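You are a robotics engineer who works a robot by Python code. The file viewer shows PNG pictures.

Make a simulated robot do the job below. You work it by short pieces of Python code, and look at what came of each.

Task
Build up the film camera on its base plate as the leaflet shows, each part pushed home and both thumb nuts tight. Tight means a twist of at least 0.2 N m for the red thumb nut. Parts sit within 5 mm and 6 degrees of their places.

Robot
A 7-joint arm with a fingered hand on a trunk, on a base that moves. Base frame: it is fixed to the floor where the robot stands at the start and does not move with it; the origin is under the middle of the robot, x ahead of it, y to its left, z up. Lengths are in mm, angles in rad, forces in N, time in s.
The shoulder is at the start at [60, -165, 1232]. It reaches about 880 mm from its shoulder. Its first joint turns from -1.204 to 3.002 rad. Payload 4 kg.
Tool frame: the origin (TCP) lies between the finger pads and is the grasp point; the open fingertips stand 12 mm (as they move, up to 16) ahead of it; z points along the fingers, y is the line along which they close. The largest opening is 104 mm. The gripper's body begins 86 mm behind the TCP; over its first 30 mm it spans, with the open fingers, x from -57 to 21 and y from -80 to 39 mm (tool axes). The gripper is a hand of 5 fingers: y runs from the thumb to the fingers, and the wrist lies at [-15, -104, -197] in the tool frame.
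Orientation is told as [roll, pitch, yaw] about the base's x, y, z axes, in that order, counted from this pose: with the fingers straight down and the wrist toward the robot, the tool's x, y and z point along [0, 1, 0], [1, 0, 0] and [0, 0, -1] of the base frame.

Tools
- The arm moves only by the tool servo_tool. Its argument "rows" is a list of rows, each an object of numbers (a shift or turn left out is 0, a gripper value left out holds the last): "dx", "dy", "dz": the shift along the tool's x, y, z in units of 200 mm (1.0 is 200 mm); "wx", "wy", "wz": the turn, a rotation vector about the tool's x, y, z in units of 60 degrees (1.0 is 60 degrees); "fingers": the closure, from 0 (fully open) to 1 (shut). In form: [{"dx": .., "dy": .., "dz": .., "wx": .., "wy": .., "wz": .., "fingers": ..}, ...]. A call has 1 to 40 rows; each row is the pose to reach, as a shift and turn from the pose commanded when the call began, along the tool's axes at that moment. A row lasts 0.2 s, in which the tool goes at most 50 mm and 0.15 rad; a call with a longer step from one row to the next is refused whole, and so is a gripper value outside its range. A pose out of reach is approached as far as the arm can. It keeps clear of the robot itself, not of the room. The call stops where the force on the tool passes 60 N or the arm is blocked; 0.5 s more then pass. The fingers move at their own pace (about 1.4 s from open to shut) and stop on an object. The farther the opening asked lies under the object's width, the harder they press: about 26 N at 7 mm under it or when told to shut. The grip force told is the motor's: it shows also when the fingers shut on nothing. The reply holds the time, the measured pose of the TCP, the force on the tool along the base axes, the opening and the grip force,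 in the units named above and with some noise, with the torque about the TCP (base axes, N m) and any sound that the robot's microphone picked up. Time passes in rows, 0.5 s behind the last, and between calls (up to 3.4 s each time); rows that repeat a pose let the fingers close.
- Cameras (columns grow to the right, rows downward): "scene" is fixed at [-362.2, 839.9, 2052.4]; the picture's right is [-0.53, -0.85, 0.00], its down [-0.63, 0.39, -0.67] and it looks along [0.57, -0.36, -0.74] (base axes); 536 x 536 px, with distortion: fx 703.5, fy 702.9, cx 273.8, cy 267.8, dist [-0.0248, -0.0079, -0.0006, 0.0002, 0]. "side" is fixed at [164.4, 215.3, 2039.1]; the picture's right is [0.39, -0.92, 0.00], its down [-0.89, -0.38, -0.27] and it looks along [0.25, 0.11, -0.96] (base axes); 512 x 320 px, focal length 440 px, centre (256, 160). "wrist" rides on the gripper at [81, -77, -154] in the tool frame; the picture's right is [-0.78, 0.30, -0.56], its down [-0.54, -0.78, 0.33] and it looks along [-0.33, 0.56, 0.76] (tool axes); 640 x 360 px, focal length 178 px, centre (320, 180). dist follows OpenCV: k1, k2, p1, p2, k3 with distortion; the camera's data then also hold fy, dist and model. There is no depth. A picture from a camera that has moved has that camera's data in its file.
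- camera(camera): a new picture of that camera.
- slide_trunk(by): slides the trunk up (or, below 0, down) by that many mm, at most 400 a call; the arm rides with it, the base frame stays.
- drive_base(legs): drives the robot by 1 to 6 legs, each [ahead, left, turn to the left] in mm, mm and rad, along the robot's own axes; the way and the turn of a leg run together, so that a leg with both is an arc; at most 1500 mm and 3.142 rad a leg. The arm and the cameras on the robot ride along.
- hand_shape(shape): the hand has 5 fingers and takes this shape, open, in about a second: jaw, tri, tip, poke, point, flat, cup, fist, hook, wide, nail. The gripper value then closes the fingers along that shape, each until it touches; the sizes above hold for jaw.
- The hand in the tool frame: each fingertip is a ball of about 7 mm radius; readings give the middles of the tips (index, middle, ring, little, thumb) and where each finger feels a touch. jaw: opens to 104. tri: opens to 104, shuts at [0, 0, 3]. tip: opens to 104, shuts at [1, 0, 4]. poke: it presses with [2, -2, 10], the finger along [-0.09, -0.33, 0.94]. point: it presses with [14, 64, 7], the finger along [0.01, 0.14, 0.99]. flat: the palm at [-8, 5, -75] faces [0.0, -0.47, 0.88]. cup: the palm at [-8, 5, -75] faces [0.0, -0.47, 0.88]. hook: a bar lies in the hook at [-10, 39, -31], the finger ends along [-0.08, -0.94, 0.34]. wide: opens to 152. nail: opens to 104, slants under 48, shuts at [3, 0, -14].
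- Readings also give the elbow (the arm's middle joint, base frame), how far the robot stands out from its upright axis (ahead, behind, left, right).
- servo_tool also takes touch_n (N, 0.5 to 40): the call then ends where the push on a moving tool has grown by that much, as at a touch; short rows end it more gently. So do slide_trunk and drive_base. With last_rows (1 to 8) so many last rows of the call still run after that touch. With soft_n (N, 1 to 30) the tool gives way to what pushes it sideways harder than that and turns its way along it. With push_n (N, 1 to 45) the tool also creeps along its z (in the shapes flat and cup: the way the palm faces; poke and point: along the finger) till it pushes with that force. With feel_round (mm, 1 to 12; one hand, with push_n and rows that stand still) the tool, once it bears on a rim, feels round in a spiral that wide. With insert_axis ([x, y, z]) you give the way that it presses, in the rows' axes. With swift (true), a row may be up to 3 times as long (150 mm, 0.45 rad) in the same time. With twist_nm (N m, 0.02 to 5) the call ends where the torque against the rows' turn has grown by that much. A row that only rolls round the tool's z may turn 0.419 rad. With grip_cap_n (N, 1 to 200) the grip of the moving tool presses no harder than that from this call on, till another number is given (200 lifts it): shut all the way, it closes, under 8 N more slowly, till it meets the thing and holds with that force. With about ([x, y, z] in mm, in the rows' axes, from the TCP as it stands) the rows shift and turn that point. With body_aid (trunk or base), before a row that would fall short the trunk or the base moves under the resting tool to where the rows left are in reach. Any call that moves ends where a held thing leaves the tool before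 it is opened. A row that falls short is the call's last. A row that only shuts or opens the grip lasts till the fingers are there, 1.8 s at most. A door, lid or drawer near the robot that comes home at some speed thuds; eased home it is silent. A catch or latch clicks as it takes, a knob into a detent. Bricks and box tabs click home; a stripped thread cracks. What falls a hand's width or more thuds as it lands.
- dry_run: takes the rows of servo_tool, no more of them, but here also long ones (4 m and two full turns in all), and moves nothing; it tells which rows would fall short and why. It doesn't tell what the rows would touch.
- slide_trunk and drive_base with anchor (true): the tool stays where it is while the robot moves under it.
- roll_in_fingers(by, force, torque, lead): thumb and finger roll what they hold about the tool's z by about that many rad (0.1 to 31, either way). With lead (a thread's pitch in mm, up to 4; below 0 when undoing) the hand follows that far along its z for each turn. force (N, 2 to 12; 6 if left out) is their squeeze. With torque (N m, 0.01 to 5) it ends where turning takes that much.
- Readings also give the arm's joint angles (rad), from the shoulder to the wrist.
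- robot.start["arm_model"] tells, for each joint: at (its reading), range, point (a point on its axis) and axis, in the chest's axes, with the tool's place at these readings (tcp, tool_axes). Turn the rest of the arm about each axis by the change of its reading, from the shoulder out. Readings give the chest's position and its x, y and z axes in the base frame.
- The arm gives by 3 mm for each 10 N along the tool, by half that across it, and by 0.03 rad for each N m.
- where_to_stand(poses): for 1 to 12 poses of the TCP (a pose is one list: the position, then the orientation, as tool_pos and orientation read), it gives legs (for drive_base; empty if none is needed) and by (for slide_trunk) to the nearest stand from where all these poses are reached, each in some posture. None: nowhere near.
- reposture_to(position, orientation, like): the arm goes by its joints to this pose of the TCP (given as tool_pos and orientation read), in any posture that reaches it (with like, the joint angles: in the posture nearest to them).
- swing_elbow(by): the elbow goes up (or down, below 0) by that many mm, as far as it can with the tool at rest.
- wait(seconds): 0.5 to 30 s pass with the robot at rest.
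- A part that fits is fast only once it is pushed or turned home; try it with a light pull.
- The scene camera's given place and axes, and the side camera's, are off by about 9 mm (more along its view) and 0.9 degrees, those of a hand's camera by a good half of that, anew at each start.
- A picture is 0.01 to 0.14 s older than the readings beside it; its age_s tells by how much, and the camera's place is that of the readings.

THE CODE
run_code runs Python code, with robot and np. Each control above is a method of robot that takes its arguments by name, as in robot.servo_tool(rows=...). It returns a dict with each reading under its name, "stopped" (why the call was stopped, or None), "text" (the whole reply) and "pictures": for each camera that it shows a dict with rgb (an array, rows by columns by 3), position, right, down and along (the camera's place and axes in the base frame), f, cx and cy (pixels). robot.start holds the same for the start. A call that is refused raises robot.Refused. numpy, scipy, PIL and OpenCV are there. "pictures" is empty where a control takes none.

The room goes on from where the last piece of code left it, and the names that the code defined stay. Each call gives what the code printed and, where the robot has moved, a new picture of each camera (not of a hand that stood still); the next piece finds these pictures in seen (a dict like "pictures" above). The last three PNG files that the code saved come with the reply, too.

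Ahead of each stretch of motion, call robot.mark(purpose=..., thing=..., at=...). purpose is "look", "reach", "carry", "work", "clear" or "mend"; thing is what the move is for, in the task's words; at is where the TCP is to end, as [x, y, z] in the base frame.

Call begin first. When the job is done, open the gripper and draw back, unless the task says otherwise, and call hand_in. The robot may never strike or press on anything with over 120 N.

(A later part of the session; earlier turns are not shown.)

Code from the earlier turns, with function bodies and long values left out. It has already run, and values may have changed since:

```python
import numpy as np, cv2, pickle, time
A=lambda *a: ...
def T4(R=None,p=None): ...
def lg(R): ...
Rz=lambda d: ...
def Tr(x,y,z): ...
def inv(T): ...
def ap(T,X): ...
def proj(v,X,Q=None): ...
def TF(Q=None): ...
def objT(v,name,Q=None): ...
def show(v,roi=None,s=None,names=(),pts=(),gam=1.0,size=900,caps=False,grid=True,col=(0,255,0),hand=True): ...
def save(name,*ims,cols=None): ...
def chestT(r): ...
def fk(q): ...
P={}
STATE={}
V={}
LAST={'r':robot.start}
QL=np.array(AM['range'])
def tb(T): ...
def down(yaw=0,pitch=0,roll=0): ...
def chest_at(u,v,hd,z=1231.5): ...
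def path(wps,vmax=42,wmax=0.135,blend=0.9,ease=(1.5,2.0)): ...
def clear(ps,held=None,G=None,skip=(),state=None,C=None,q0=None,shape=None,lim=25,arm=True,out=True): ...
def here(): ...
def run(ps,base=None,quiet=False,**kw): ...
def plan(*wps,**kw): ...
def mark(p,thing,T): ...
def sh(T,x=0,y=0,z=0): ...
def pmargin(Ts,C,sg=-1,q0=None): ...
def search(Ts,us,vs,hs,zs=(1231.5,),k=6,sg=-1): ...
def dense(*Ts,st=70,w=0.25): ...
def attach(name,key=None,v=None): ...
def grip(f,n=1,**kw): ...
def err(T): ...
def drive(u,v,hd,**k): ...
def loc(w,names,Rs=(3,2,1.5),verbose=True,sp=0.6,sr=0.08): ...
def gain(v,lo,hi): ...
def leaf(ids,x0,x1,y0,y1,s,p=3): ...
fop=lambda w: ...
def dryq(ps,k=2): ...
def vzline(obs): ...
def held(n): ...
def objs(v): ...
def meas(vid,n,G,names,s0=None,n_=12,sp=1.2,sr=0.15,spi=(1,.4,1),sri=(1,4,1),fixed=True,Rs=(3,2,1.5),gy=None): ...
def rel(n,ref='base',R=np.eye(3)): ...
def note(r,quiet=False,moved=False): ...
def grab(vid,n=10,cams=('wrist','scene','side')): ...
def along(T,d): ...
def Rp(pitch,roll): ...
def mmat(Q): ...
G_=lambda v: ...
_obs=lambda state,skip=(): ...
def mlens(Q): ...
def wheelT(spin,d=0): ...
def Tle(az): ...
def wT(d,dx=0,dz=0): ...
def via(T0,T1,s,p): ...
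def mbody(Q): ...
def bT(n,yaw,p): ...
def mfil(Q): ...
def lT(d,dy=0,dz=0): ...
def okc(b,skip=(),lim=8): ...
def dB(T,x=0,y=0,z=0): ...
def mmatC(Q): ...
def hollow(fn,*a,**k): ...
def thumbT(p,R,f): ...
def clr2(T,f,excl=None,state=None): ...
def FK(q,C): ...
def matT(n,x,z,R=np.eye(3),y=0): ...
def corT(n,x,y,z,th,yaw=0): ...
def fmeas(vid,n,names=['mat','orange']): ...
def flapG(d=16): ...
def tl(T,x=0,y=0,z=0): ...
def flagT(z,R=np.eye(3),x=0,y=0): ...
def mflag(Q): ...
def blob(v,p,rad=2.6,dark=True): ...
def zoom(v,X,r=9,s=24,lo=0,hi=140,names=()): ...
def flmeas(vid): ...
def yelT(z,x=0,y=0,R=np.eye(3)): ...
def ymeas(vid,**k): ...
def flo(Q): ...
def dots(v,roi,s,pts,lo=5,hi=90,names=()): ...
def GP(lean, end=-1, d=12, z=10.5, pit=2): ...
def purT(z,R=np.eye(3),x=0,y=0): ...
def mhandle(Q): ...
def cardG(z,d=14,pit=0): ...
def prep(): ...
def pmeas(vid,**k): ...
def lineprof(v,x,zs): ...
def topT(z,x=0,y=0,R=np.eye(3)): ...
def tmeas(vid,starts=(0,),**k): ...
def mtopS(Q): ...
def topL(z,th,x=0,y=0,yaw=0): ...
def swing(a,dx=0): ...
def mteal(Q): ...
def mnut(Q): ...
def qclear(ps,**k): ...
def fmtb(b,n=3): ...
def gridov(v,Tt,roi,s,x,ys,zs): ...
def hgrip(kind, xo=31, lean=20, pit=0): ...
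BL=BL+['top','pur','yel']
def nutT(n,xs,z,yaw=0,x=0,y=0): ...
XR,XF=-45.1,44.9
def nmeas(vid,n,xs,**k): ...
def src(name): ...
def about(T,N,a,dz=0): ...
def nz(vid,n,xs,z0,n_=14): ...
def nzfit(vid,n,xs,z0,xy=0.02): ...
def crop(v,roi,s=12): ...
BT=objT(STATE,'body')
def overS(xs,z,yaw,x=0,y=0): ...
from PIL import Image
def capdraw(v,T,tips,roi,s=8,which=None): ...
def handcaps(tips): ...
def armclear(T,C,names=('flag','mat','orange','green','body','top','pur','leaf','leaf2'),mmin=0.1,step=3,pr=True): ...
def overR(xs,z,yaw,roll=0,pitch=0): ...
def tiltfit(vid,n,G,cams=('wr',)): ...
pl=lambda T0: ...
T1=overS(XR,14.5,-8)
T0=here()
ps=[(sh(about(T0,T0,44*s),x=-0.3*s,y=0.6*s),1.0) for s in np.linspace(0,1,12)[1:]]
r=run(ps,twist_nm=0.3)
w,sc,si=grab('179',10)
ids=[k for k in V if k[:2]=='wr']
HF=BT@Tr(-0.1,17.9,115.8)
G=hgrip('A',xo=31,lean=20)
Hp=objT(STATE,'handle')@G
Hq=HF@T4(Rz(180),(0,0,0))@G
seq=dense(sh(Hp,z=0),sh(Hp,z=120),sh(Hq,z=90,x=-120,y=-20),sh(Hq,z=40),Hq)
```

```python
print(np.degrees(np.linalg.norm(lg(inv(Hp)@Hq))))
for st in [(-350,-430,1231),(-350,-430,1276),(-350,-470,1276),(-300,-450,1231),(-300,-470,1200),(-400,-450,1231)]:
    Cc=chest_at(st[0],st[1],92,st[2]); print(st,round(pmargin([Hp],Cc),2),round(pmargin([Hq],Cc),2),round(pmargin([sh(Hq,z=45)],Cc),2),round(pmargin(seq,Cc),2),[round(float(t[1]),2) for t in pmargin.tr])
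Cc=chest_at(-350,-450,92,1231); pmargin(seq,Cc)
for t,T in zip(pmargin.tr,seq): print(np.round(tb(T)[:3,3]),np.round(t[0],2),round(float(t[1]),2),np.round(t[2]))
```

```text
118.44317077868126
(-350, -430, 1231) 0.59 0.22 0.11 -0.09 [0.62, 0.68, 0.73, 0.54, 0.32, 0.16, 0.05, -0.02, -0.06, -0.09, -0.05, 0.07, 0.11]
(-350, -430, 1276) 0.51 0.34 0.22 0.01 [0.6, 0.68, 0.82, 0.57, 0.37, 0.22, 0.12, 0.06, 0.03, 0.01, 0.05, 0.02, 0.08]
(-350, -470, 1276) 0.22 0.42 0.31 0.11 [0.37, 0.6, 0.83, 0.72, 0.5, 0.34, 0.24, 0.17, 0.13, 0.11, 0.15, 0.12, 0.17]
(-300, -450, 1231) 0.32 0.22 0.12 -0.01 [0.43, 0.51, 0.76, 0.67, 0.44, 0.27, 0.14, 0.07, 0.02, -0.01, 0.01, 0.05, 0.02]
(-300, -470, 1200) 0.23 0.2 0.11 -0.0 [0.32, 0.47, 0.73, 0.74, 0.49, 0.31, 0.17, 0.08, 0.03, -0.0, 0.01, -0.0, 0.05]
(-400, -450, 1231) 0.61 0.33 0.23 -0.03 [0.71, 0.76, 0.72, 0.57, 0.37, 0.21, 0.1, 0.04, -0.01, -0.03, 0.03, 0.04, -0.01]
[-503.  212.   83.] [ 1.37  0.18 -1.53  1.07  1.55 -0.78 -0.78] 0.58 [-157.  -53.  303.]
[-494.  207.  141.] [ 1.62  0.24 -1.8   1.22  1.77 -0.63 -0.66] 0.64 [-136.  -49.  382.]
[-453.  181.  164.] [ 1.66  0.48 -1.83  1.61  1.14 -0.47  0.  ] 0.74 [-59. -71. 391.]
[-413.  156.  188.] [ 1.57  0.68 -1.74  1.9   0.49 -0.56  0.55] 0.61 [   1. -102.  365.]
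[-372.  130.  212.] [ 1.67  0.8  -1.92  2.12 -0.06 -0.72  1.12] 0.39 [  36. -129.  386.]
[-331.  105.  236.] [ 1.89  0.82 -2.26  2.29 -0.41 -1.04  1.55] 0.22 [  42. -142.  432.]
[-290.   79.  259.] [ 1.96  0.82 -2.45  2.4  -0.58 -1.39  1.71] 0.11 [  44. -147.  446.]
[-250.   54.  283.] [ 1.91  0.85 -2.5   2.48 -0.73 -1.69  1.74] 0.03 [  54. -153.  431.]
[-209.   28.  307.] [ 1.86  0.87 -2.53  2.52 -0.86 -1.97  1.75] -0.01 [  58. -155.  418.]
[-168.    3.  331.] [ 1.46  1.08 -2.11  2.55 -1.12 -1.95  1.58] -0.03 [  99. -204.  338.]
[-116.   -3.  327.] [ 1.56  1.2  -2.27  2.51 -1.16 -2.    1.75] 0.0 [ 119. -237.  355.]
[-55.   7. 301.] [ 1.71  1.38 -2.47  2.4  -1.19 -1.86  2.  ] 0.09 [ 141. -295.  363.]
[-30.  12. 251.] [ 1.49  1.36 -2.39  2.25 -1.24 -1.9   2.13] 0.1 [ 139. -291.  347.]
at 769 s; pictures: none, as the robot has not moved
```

```python
Hup=sh(Hp,z=110)
res=[]
for u in [-470,-430,-390,-350]:
  for v in [-430,-470,-510]:
    for z in [1231,1276,1320,1370]:
        Cc=chest_at(u,v,92,z)
        a=pmargin([Hp],Cc); b=pmargin([sh(Hq,z=42),Hq],Cc)
        res.append((round(min(a,b),2),round(a,2),round(b,2),u,v,z))
res.sort(reverse=True)
for x in res[:10]: print(x)
res.sort(key=lambda x:-x[2]); print(res[:6])
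```

```text
(np.float64(0.47), np.float64(0.47), np.float64(0.51), -470, -470, 1276)
(np.float64(0.46), np.float64(0.63), np.float64(0.46), -470, -430, 1320)
(np.float64(0.46), np.float64(0.56), np.float64(0.46), -430, -430, 1320)
(np.float64(0.43), np.float64(0.77), np.float64(0.43), -470, -430, 1276)
(np.float64(0.42), np.float64(0.58), np.float64(0.42), -470, -470, 1231)
(np.float64(0.42), np.float64(0.43), np.float64(0.42), -470, -430, 1370)
(np.float64(0.4), np.float64(0.4), np.float64(0.43), -430, -470, 1276)
(np.float64(0.39), np.float64(0.48), np.float64(0.39), -390, -430, 1320)
(np.float64(0.37), np.float64(0.37), np.float64(0.52), -430, -430, 1370)
(np.float64(0.35), np.float64(0.71), np.float64(0.35), -430, -430, 1276)
[(np.float64(-0.37), np.float64(-0.37), np.float64(0.66), -350, -510, 1370), (np.float64(-0.28), np.float64(-0.28), np.float64(0.63), -390, -510, 1370), (np.float64(0.01), np.float64(0.01), np.float64(0.61), -390, -470, 1370), (np.float64(-0.03), np.float64(-0.03), np.float64(0.61), -430, -510, 1320), (np.float64(-0.09), np.float64(-0.09), np.float64(0.57), -350, -470, 1370), (np.float64(-0.11), np.float64(-0.11), np.float64(0.57), -390, -510, 1320)]
at 769 s; pictures: none, as the robot has not moved
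```

```python
def hpath(Hp,Hq):
    Hup=sh(Hp,z=90,y=-10); He=sh(Hq,z=42)
    return [Hp,sh(Hp,z=25),Hup,via(Hup,He,0.5,(-340,130,230)),via(Hup,He,0.9,(-170,50,305)),via(Hup,He,1.0,(-60,18,312)),He]
for st in [(-450,-440,1310),(-470,-450,1300),(-470,-430,1320),(-500,-450,1300)]:
    Cc=chest_at(st[0],st[1],92,st[2]); s_=dense(*hpath(Hp,Hq),Hq); print(st,round(pmargin(s_,Cc),2),[round(float(t[1]),2) for t in pmargin.tr])
Cc=chest_at(-470,-445,92,1305); s_=dense(*hpath(Hp,Hq),Hq,st=30); pmargin(s_,Cc)
b=qclear([(T,fop(20)) for T in s_[3:-2]],held='handle',G=inv(G),skip=('handle',),shape='tri',C=Cc,q0=pmargin.tr[3][0],lim=40) if False else None
LAST['usetips']=False
b=qclear([(T,fop(20)) for T in s_[3:-2]],held='handle',G=inv(G),skip=('handle',),shape='tri',C=Cc,q0=pmargin.tr[3][0],lim=40)
LAST['usetips']=True
print({k:(round(v[0]),str(v[1]),v[2]) for k,v in b.items()},len(s_))
print(np.round(pmargin.tr[0][0],2),np.round(pmargin.tr[-1][0],2))
```

```text
(-450, -440, 1310) 0.3 [0.81, 0.82, 0.76, 0.58, 0.45, 0.36, 0.32, 0.3, 0.3, 0.34, 0.31, 0.32]
(-470, -450, 1300) 0.32 [0.79, 0.84, 0.79, 0.6, 0.47, 0.39, 0.34, 0.32, 0.32, 0.37, 0.32, 0.37]
(-470, -430, 1320) 0.32 [0.88, 0.96, 0.74, 0.56, 0.44, 0.36, 0.33, 0.32, 0.32, 0.37, 0.33, 0.36]
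(-500, -450, 1300) 0.36 [0.82, 0.85, 0.7, 0.61, 0.49, 0.41, 0.37, 0.36, 0.36, 0.42, 0.4, 0.4]
{'leaf*': (24, 'HELD', 6), 'top*': (23, 'HELD', 18), 'nut2*': (35, 'HELD', 18)} 24
[ 1.35  0.39 -1.85  1.12  1.95 -0.49 -1.14] [-0.34  1.4  -0.55  1.88 -1.42 -1.64  2.51]
at 769 s; pictures: none, as the robot has not moved
```

```python
for st in [(-490,-460,1275),(-510,-460,1275),(-520,-450,1275),(-500,-470,1275)]:
    Cc=chest_at(st[0],st[1],92,st[2]); s_=dense(*hpath(Hp,Hq),Hq); print(st,round(pmargin([Hp],Cc),2),round(pmargin(s_,Cc),2),[round(float(t[1]),2) for t in pmargin.tr])
T0=here(); Tc=TF()@T4(down(10),(-45,60,285))
ps=path([(T0,fop(29)),(overS(XR,32,-44),fop(34),10),(overS(XR,55,-30,0,10),fop(40),25),(Tc,fop(50),30)])
print(len(ps),fmtb(qclear(ps[1:],lim=25)),dryq(ps,1))
print(fmtb(qclear([(sh(Tc,x=-x),0) for x in range(0,540,40)],shape='tri',arm=False,lim=60)))
```

```text
(-490, -460, 1275) 0.57 0.32 [0.79, 0.85, 0.69, 0.61, 0.48, 0.39, 0.34, 0.32, 0.32, 0.33, 0.34, 0.34]
(-510, -460, 1275) 0.59 0.35 [0.81, 0.86, 0.8, 0.62, 0.5, 0.41, 0.37, 0.35, 0.35, 0.38, 0.37, 0.37]
(-520, -450, 1275) 0.67 0.34 [0.89, 0.99, 0.76, 0.59, 0.47, 0.39, 0.35, 0.34, 0.34, 0.39, 0.38, 0.36]
(-500, -470, 1275) 0.5 0.36 [0.72, 0.72, 0.84, 0.66, 0.52, 0.43, 0.38, 0.36, 0.36, 0.36, 0.36, 0.42]
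11 nut2 6(idx), top 15(idx), body 16(idx) OK
at 769 s; pictures: scene, wrist, side
```

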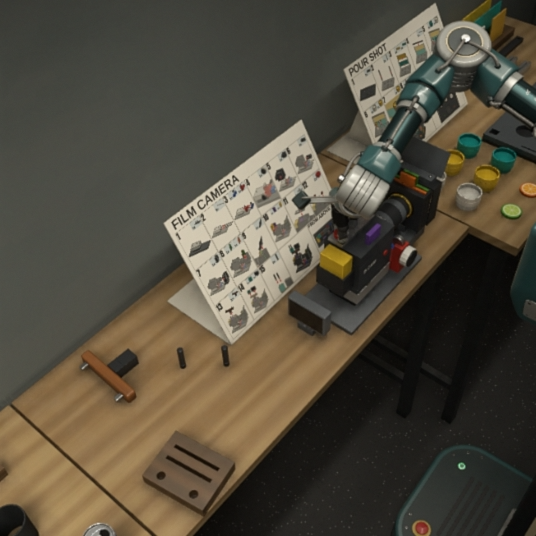

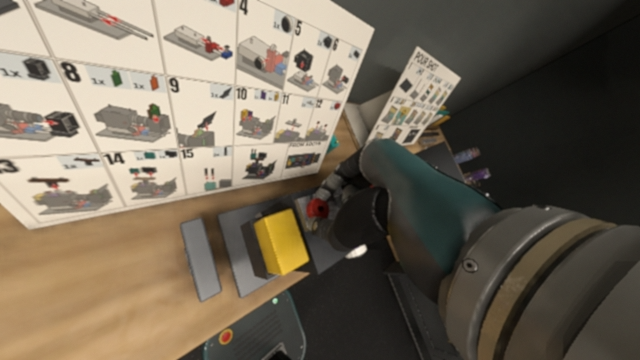

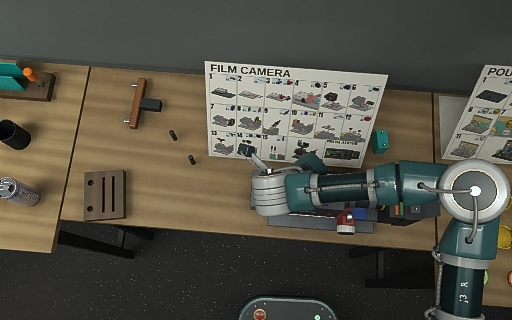

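```python
mark('clear','rear red thumb nut',Tc)
grip(fop(29))
T0=here()
ps=path([(T0,fop(29)),(overS(XR,32,-44),fop(34),10),(overS(XR,55,-30,0,10),fop(40),25),(Tc,fop(60),30)])
r=run(ps)
el=ap(inv(TF()),A(*r['elbow'])); print('elbow',np.round(el))
assert el[2]>345 or el[1]<-200
mark('reach','top handle',Hp)
note(robot.hand_shape(shape='tri')); LAST['f']=0
drive(-510,-460,92)
w,sc,si=grab('180',10)
save('a.png',show(w,s=2,names=['handle','ant1','ant2','leaf','rack','mon']))
print(STATE.keys())
```

```text
t 770.4 stop:None | tcp [-45.1  15.4 199.5] F [-0.3 -0.2 -0.4] M [-0.03 -0.    0.01] open 29.6 grip 0.1 {'mean force': [-0.25, -0.32, 0.36]}
t 773.0 stop:None | tcp [-44.   59.4 284.3] F [ 0.3 -0.9  1. ] M [ 0.01 -0.03  0.  ] open 59.5 grip 0.0 
elbow [ 297. -100.  537.]
t 773.9 stop:None | tcp [-44.5  59.5 284.5] F [ 0.6 -0.7 -0.8] M [ 0.   -0.03 -0.02] open 100.5 grip 0.2 
t 777.5 stop:None | tcp [-570.    54.8  284.3] F [-0.4  0.3  0.1] M [-0.01  0.   -0.01] open 102.0 grip 0.1 
stand [-511.6 -460.5   92.  1275.6]
dict_keys(['table', 'leaf', 'base', 'body', 'yel', 'pur', 'rack', 'rod1', 'rod2', 'green', 'orange', 'top', 'lens', 'ant1', 'ant2', 'wheel', 'nut1', 'nut2', 'red', 'blue', 'mat', 'handle', 'flag', 'teal', 'mon', 'leaf2'])
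at 778 s; pictures: scene, wrist, side, a.png
```

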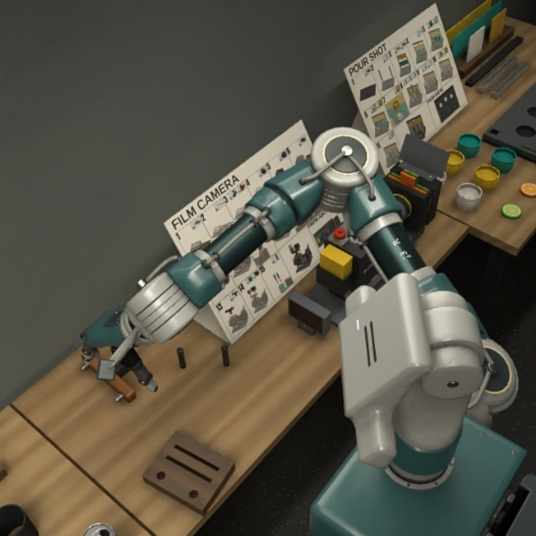

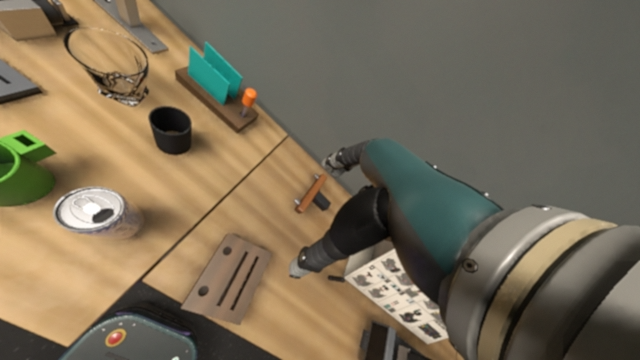

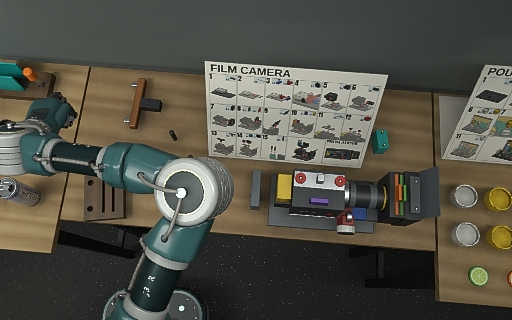

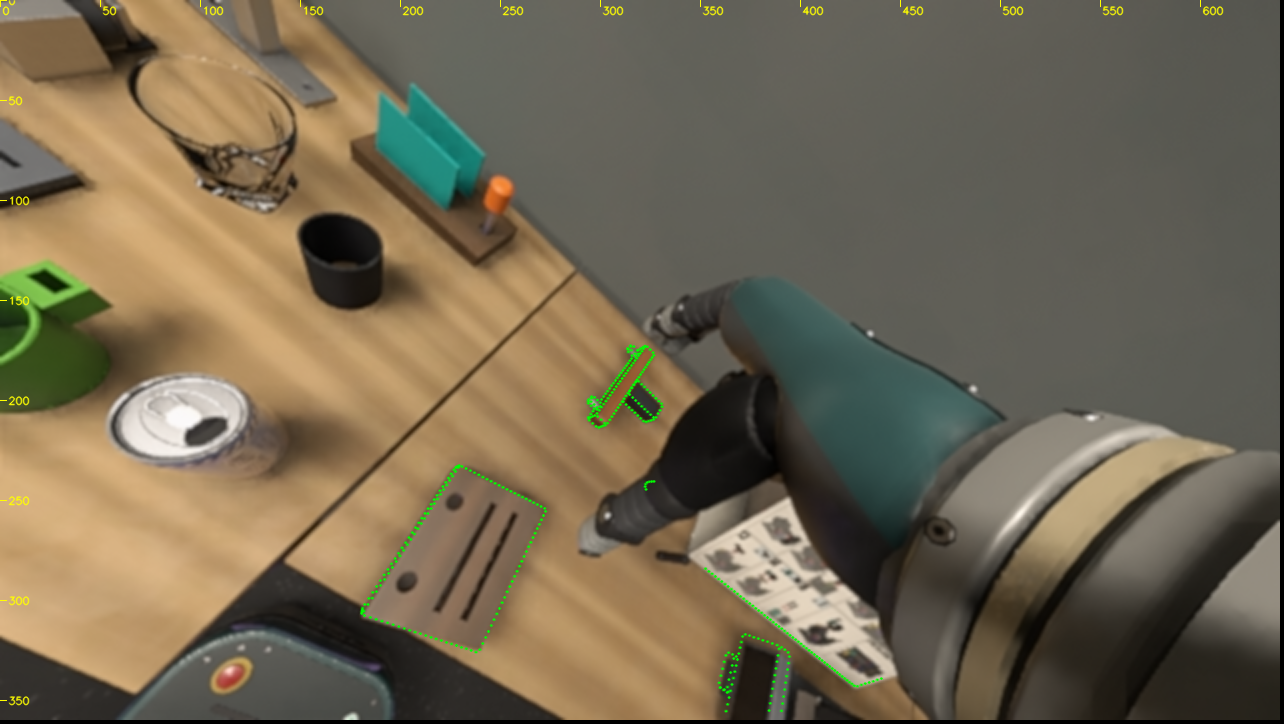

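```python
loc(w,['handle','rack','leaf','mon','table'],sp=3,sr=0.3)
C=chestT(LAST['r'])
Tpre=sh(Hp,z=35)
ps=plan((via(here(),Tpre,0.75,(-512,175,130)),fop(50)),(Tpre,fop(40),22))
print(len(ps),fmtb(qclear(ps,lim=40)),dryq(ps,1))
assert okc(clear.best,lim=12)
mark('reach','top handle',Hp)
r=run(ps)
w,sc,si=grab('181',10); loc(w,['handle','rack','leaf','ant1','ant2'],sp=3,sr=0.3); err(Tpre)
save('a.png',show(w,(200,110,420,290),s=6,names=['handle']),show(w,(200,110,420,290),s=3))
```

```text
loc [ 0.4  -0.14 -0.97 -0.1   0.02 -0.18]
14 handle 18(idx), table 37(idx) OK
t 780.9 stop:None | tcp [-502.   211.    49.7] F [-0.5 -0.5  0.3] M [ 0.01  0.02 -0.01] open 39.5 grip 0.1 
loc [-0.2  -0.2  -0.97 -0.11 -0.03 -0.07]
err tool axes [ 0.87 -0.88 -0.37] [0.06 0.01 0.28]
at 781 s; pictures: scene, wrist, side, a.png
```

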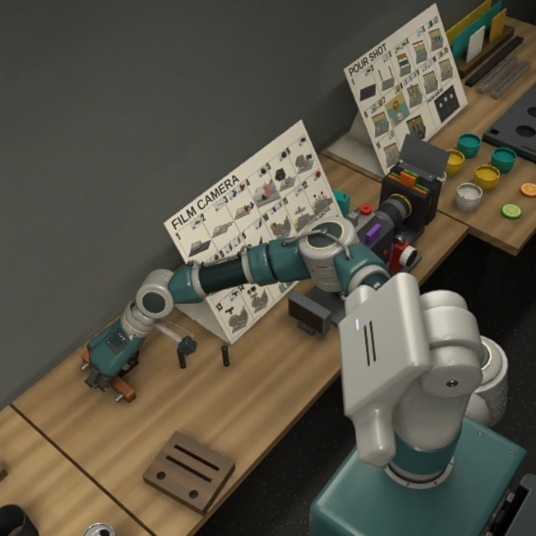

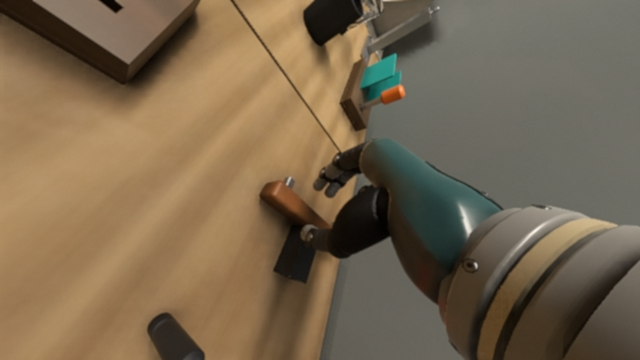

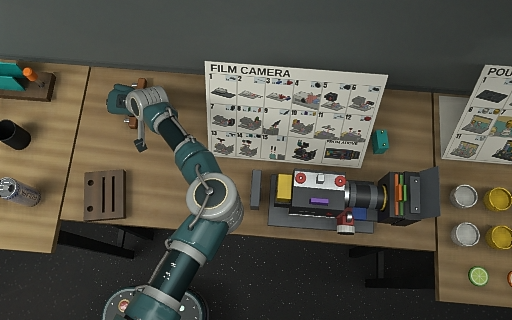

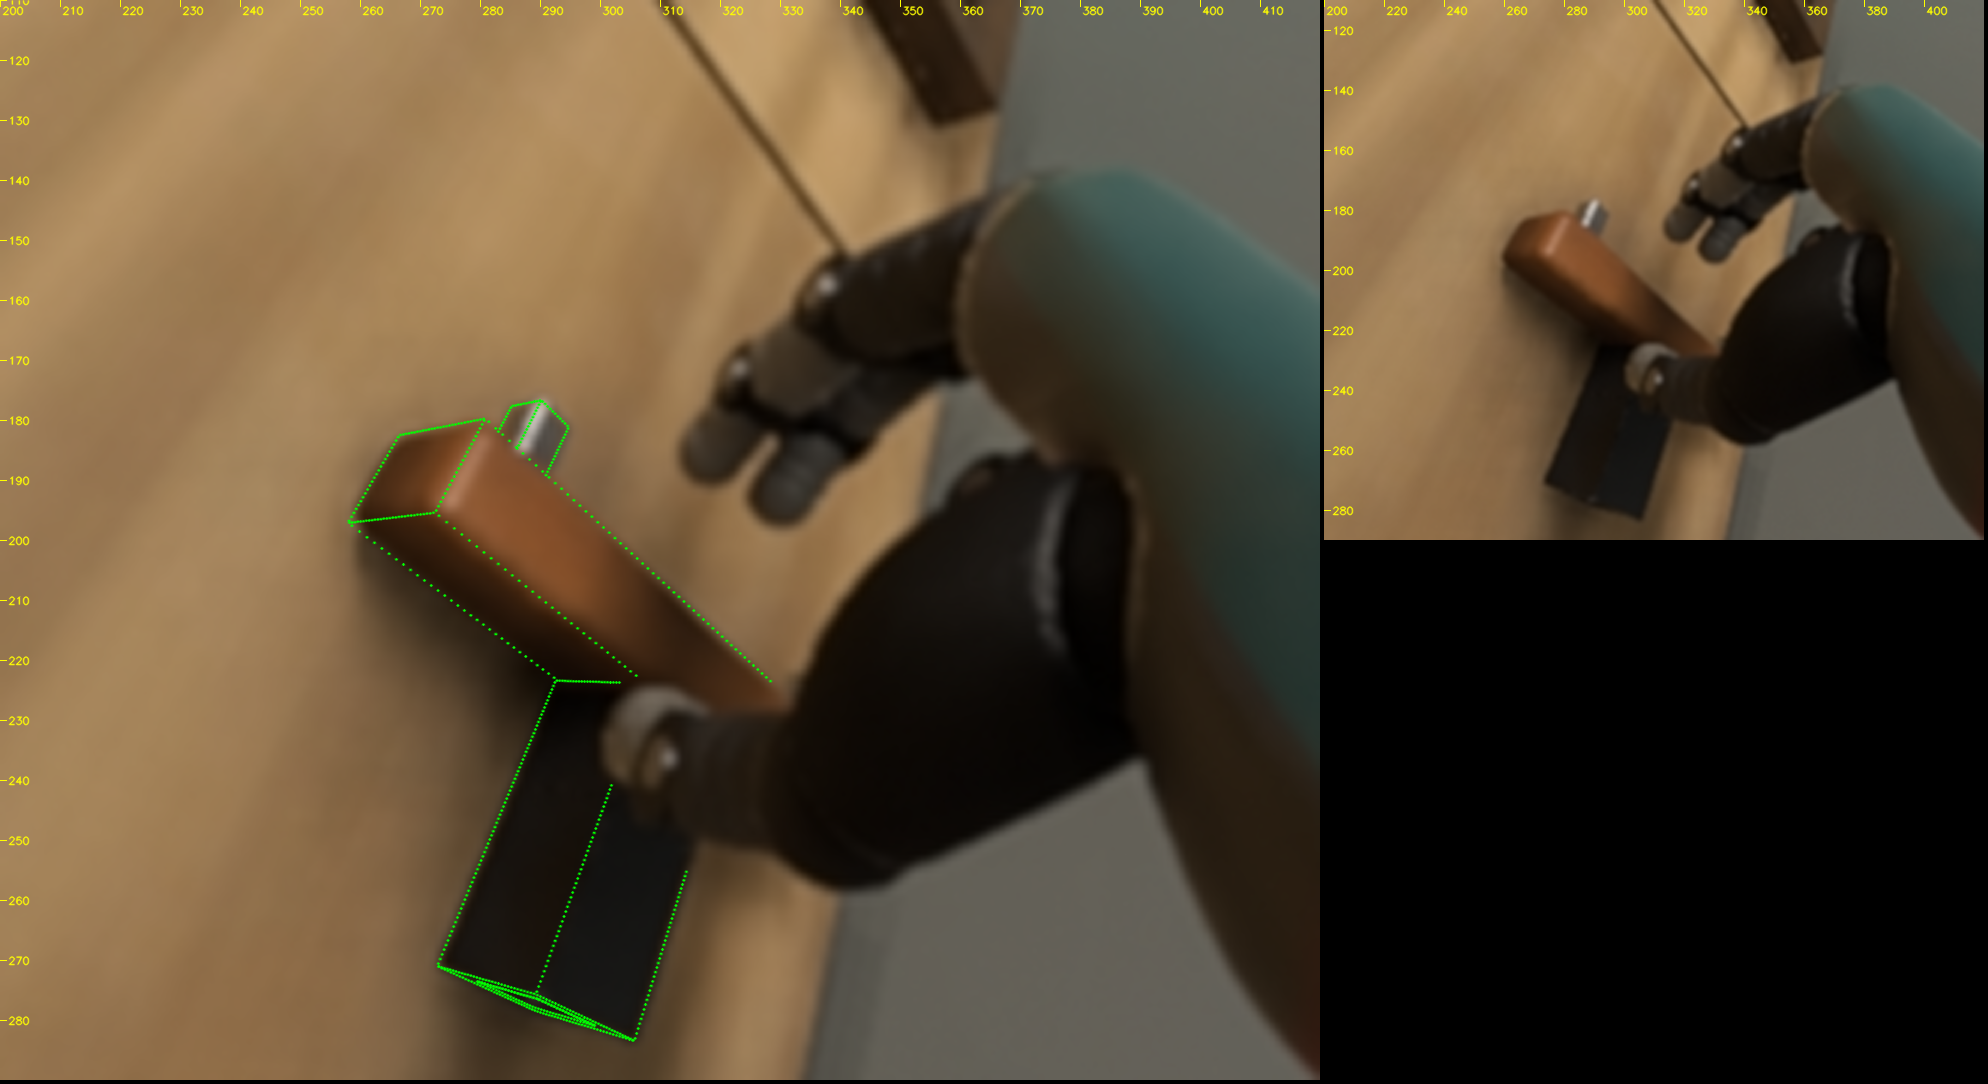

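```python
ps=plan((sh(Hp,z=8),fop(38),12),(sh(Hp,z=0.5),fop(36),5))
r=run(ps,touch_n=3); err(Hp)
w,sc,si=grab('182',8); loc(w,['handle','ant1','leaf'],sp=1.5,sr=0.15); err(Hp)
save('a.png',show(w,(250,140,400,290),s=6,names=['handle']))
```

```text
t 782.9 stop:None | tcp [-502.2  211.6   15.5] F [ 0.5 -0.9  0.1] M [-0.01 -0.03  0.01] open 35.3 grip 0.1 
err tool axes [ 0.21 -0.52  0.04] [-0.08  0.02 -0.11]
loc [ 0.05  0.19 -1.59 -0.08  0.08 -0.3 ]
err tool axes [ 0.45 -0.14 -0.59] [-0.06  0.13 -0.34]
at 783 s; pictures: scene, wrist, side, a.png
```

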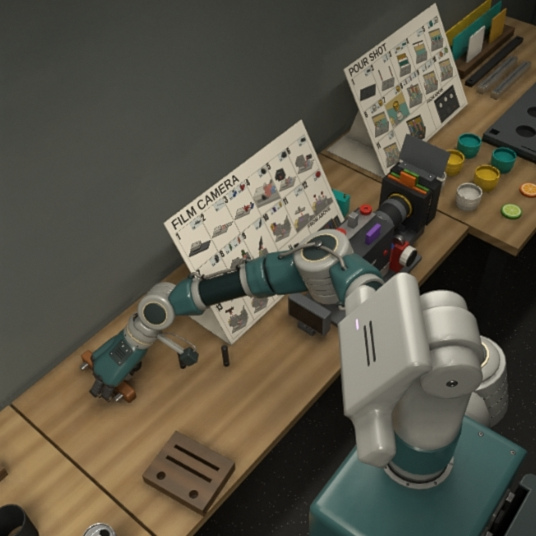

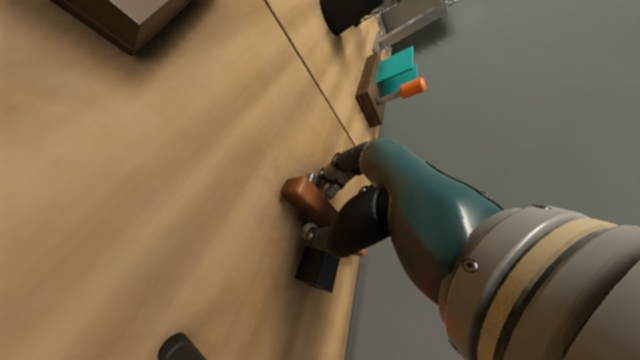

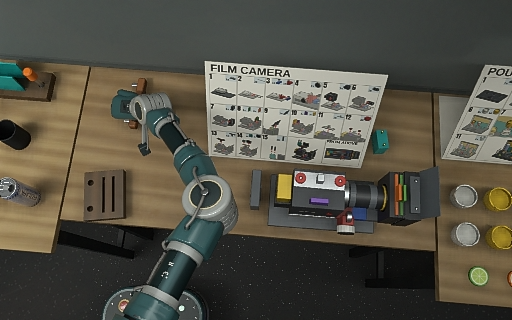

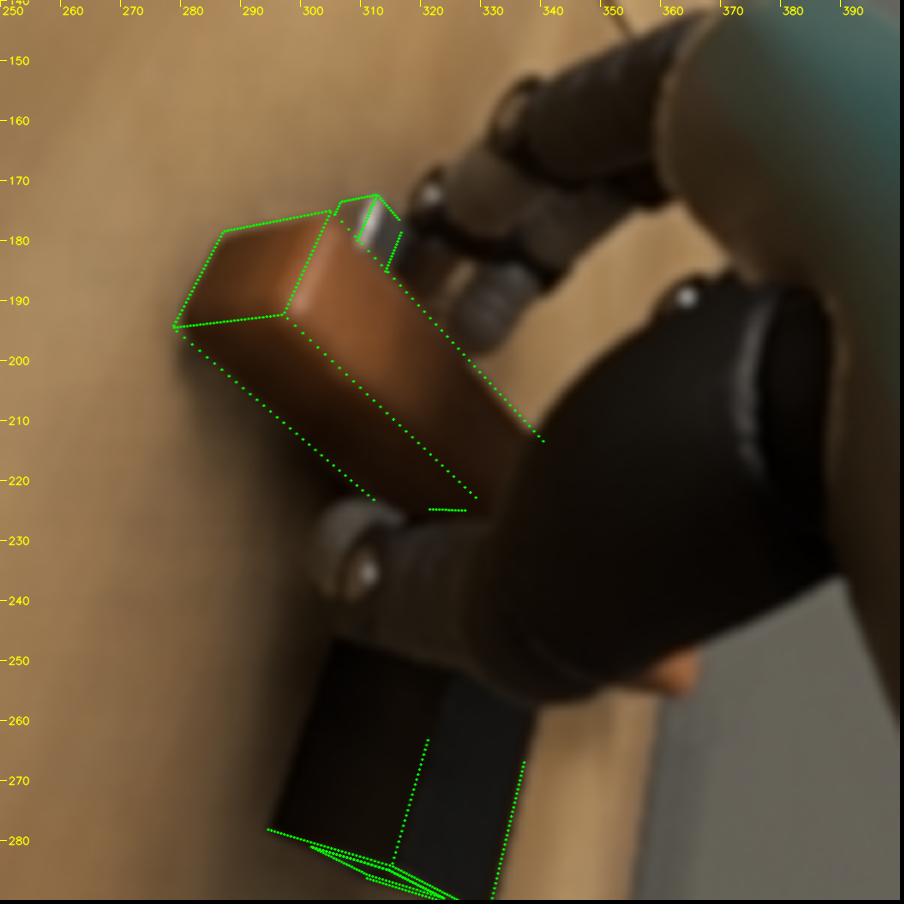

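```python
r=grip(1.0,2,grip_cap_n=200); print(r['fingertips'])
attach('handle')
mark('carry','top handle',Hq)
T0=here()
r=run(plan((sh(T0,z=25),1.0,10)))
w,sc,si=meas('183','handle',held('handle').copy(),['ant1','leaf','rack'],spi=(1.5,1,1.5),sri=(3,5,3))
save('a.png',show(gain(w,0,180),(250,140,400,310),s=6,names=['handle']),show(sc,'handle',size=600,names=['handle']))
```

```text
t 785.2 stop:None | tcp [-502.8  210.8   15.8] F [-0.5  0.1  0.2] M [-0.04  0.03 -0.04] open 14.3 grip 26.0 {'mean force': [0.01, 0.17, 0.1], 'touch': [[8.2, 10.1, 4.5], [-9.6, 9.6, 2.6], None, None, [0.9, -11.3, 2.7]]}
[[9.0, 13.7, 4.1], [-10.1, 14.4, 3.2], [-25.4, -6.0, -64.3], [-35.5, -5.5, -70.7], [-0.6, -16.6, 1.4]]
t 786.6 stop:None | tcp [-502.8  210.9   43. ] F [ 0.6 -0.2 -2.1] M [-0.03  0.01 -0.02] open 14.2 grip 26.2 {'touch': [[8.1, 10.5, 3.9], [-9.8, 10.0, 3.2], None, None, [-0.2, -11.6, 2.5]]}
loc [-0.34 -1.42 -0.47 -0.07 -0.02 -0.22] inhand [-0.26 -0.28 -0.19  1.06  0.56  0.23]
at 787 s; pictures: scene, wrist, side, a.png
```

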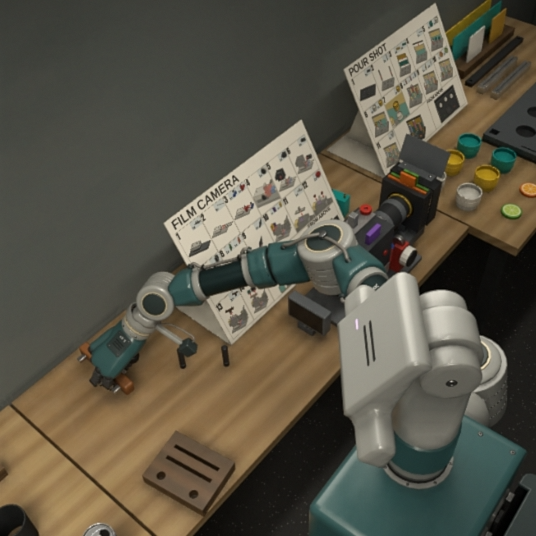

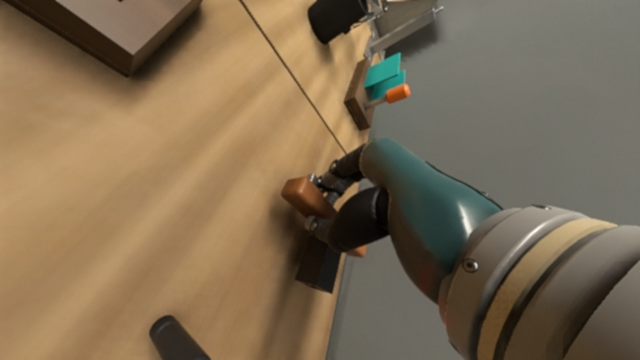

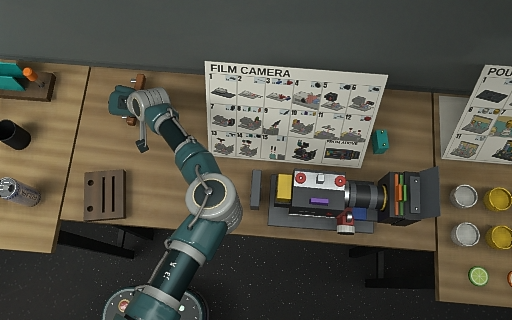

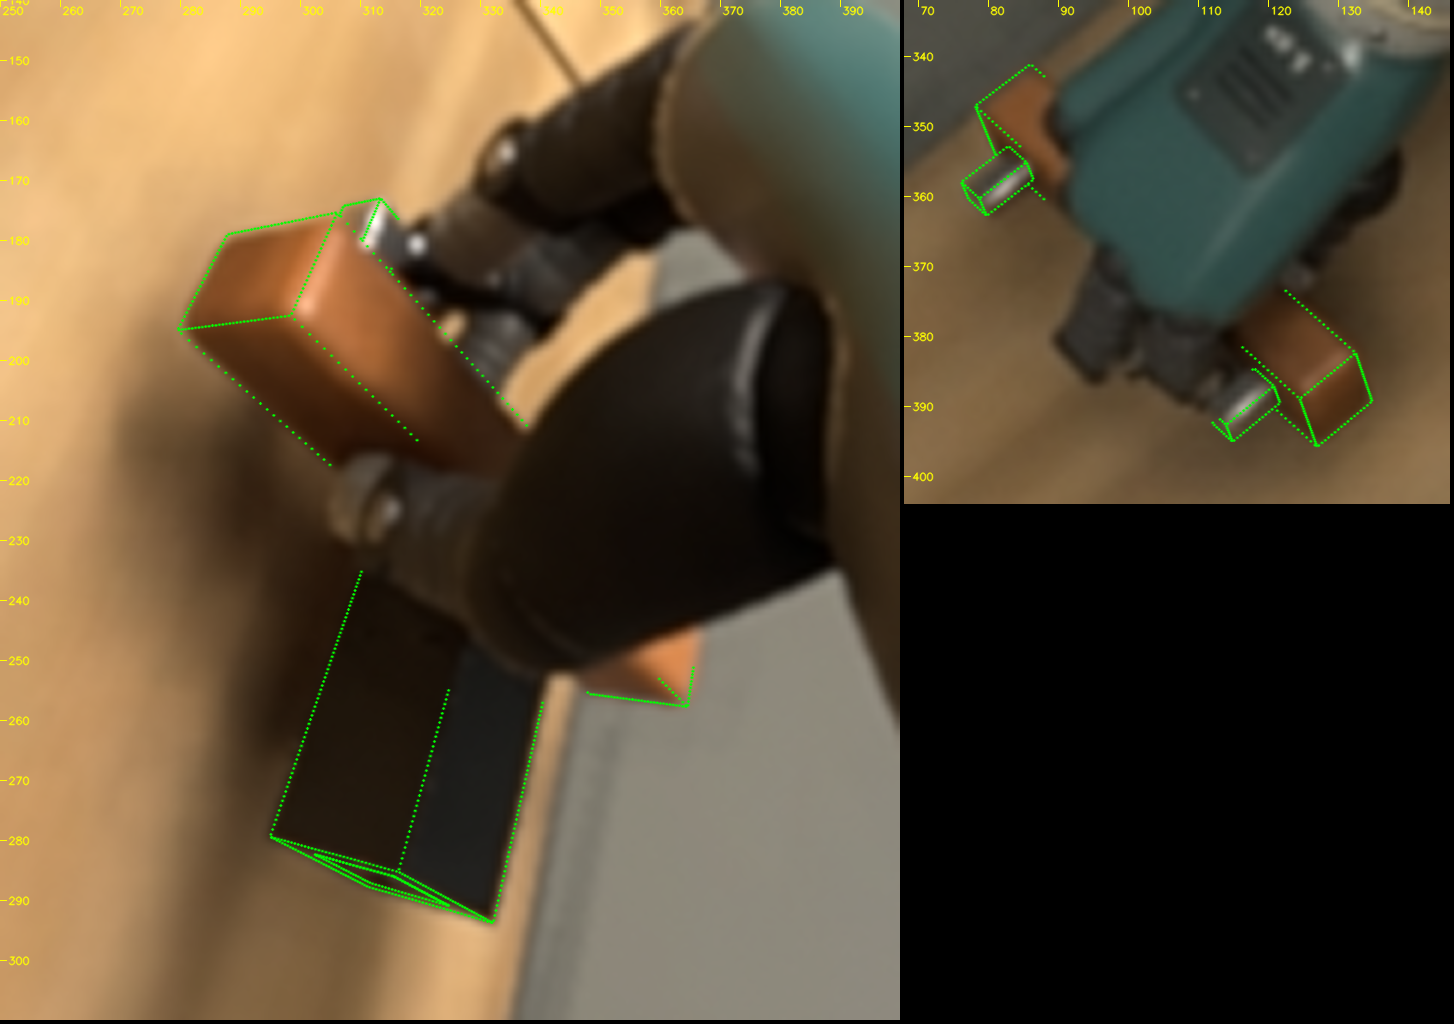

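```python
def hT(z,x=0,y=0,R=np.eye(3)): return HF@T4(R@Rz(180),(x,y,z))@inv(held('handle'))
C=chestT(LAST['r']); T0=here()
Hup=sh(T0,z=65,y=-12); He=hT(44)
ps=plan((Hup,1.0,25),(via(Hup,He,0.5,(-345,120,235)),1.0,36),(via(Hup,He,0.9,(-175,45,310)),1.0,36),(via(Hup,He,1.0,(-65,16,315)),1.0,30),(He,1.0,14))
b=qclear(ps[1:],held='handle',skip=('handle',),lim=45)
print(len(ps),{k:(round(v[0]),str(v[1]),v[2]) for k,v in b.items()},dryq(ps,1))
print(np.round(clear.qs[-1],2),np.round(np.minimum(clear.qs-QL[:,0],QL[:,1]-clear.qs).min(0),2))
print(dryq(ps+[(hT(z),1.0) for z in (30,15,0)],1))
```

```text
25 {'leaf*': (26, 'HELD', 8), 'top*': (16, 'HELD', 23), 'body*': (42, 'HELD', 21), 'nut2*': (34, 'HELD', 22), 'pur*': (41, 'HELD', 23), 'nut1*': (35, 'HELD', 23)} OK
[-0.13  0.21  0.76  1.93 -0.39  0.36  0.77] [0.9  0.58 0.6  0.32 0.92 1.39 1.85]
OK
at 787 s; pictures: scene, wrist, side
```

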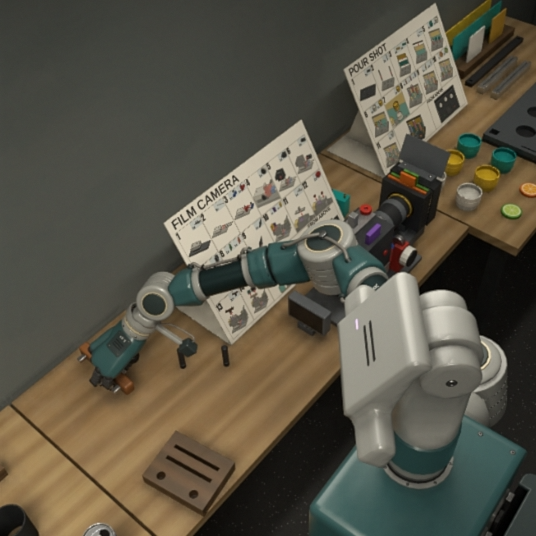

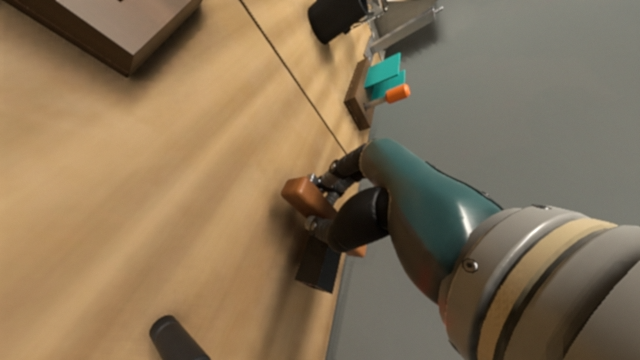

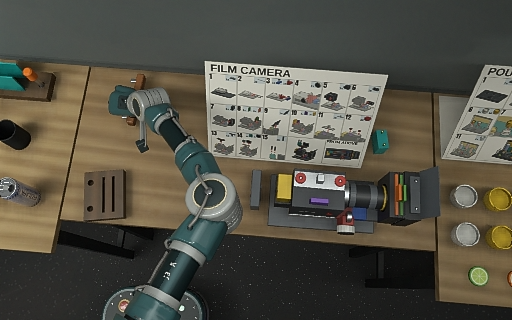

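```python
for p,q in zip(ps[1:],clear.qs):
    pts=ap(inv(TF())@C,fk(q)[1]); print(np.round(tb(p[0])[:3,3]),'elbow',np.round(pts[3]),'wrist',np.round(pts[5]),np.round(q,2))
```

```text
[-501.  206.   72.] elbow [-206.  -90.  359.] wrist [-398.  148.  262.] [ 1.41  0.53 -1.76  1.21  1.94 -0.61 -1.16]
[-497.  200.   95.] elbow [-192.  -95.  374.] wrist [-393.  138.  283.] [ 1.46  0.57 -1.78  1.3   1.92 -0.6  -1.09]
[-487.  193.  116.] elbow [-168. -107.  387.] wrist [-377.  119.  296.] [ 1.5   0.65 -1.81  1.42  1.86 -0.52 -0.99]
[-469.  183.  133.] elbow [-139. -127.  399.] wrist [-354.   89.  300.] [ 1.54  0.76 -1.86  1.56  1.74 -0.37 -0.84]
[-449.  173.  150.] elbow [-113. -149.  414.] wrist [-330.   58.  300.] [ 1.61  0.85 -1.96  1.7   1.45 -0.21 -0.52]
[-429.  163.  166.] elbow [ -83. -184.  384.] wrist [-309.   27.  297.] [ 1.45  0.99 -1.76  1.81  0.96 -0.22 -0.12]
[-409.  152.  183.] elbow [ -63. -221.  348.] wrist [-290.   -2.  293.] [ 1.19  1.09 -1.46  1.91  0.64 -0.25  0.09]
[-389.  142.  199.] elbow [ -52. -257.  319.] wrist [-275.  -29.  288.] [ 0.89  1.14 -1.14  1.99  0.35 -0.26  0.3 ]
[-368.  132.  216.] elbow [ -48. -292.  291.] wrist [-262.  -54.  281.] [ 0.56  1.15 -0.81  2.06  0.08 -0.27  0.5 ]
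[-346.  121.  231.] elbow [ -51. -328.  261.] wrist [-250.  -77.  273.] [ 0.25  1.11 -0.48  2.11 -0.14 -0.26  0.64]
[-321.  110.  245.] elbow [ -66. -364.  226.] wrist [-239.  -97.  264.] [ 0.01  1.   -0.21  2.15 -0.3  -0.23  0.72]
[-295.   98.  257.] elbow [ -92. -399.  190.] wrist [-227. -115.  254.] [-0.15  0.86 -0.01  2.17 -0.4  -0.18  0.74]
[-267.   86.  269.] elbow [-128. -426.  156.] wrist [-217. -131.  244.] [-0.22  0.7   0.14  2.18 -0.46 -0.11  0.73]
[-240.   74.  281.] elbow [-169. -443.  128.] wrist [-208. -143.  235.] [-0.25  0.54  0.25  2.19 -0.49 -0.03  0.72]
[-212.   62.  293.] elbow [-210. -449.  106.] wrist [-201. -152.  228.] [-0.25  0.4   0.34  2.19 -0.51  0.04  0.71]
[-185.   50.  303.] elbow [-246. -446.   92.] wrist [-192. -158.  223.] [-0.22  0.28  0.43  2.18 -0.51  0.1   0.71]
[-156.   41.  309.] elbow [-266. -441.   86.] wrist [-179. -163.  219.] [-0.2   0.21  0.5   2.16 -0.5   0.15  0.71]
[-128.   33.  312.] elbow [-274. -436.   83.] wrist [-161. -166.  215.] [-0.18  0.19  0.57  2.13 -0.47  0.19  0.72]
[-100.   25.  313.] elbow [-277. -430.   82.] wrist [-142. -169.  211.] [-0.16  0.18  0.64  2.09 -0.45  0.23  0.74]
[-75.  19. 312.] elbow [-276. -424.   81.] wrist [-124. -172.  206.] [-0.14  0.18  0.69  2.05 -0.42  0.26  0.75]
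[-57.  15. 309.] elbow [-274. -422.   82.] wrist [-109. -174.  201.] [-0.13  0.18  0.72  2.01 -0.41  0.29  0.76]
[-44.  13. 302.] elbow [-270. -421.   83.] wrist [ -96. -175.  194.] [-0.13  0.19  0.75  1.97 -0.4   0.33  0.76]
[-35.  12. 297.] elbow [-267. -420.   83.] wrist [ -87. -176.  189.] [-0.13  0.2   0.76  1.94 -0.39  0.35  0.77]
[-32.  12. 295.] elbow [-266. -420.   84.] wrist [ -84. -177.  187.] [-0.13  0.21  0.76  1.93 -0.39  0.36  0.77]
at 787 s; pictures: none, as the robot has not moved
```

```python
mark('carry','top handle',hT(0))
r=run(ps); print(r['joint angles'],np.round(ap(inv(TF()),A(*r['elbow']))))
def hmeas(vid,**k):
    kk=dict(spi=(1,.6,1),sri=(2,3,2),n_=14,sp=2,sr=.25); kk.update(k)
    w,sc,si=meas(vid,'handle',held('handle').copy(),BL+['mat','orange','nut1','nut2'],**kk)
    D=inv(HF)@here()@held('handle'); print('handle-seat',D[:3,3],np.degrees(lg(D[:3,:3]@Rz(180).T)))
    c=np.ravel(proj(w,ap(HF,A(0,0,35))[None]))[:2].astype(int)
    save('a.png',show(gain(w,0,200),(c[0]-60,c[1]-65,c[0]+50,c[1]+60),s=8,names=['handle','top','body','nut1','nut2','pur']),show(gain(w,0,120),(c[0]-60,c[1]-65,c[0]+50,c[1]+60),s=8))
    save('b.png',show(gain(sc,0,200),'handle',size=800,names=['handle','top']),show(si,'handle',size=800,names=['handle','top']))
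    return w,sc,si
w,sc,si=hmeas('184')
```

```text
t 792.0 stop:None | tcp [-34.5   9.1 295.7] F [ 1.  -0.4 -1.5] M [0.02 0.09 0.01] open 14.0 grip 26.2 {'touch': [[8.1, 10.1, 3.7], [-9.3, 10.0, 2.5], None, None, [-1.0, -12.0, 3.0]]}
[-0.155, 0.22, 0.74, 1.944, -0.284, 0.342, 0.674] [-262. -432.   81.]
loc [ 0.03 -0.88  1.13 -0.13 -0.05  0.07] inhand [ 0.46  0.32 -0.48  0.9  -0.94 -1.02]
handle-seat [-2.23 -3.5  44.18] [-1.06 -0.76 -1.06]
at 792 s; pictures: scene, wrist, side, a.png, b.png
```

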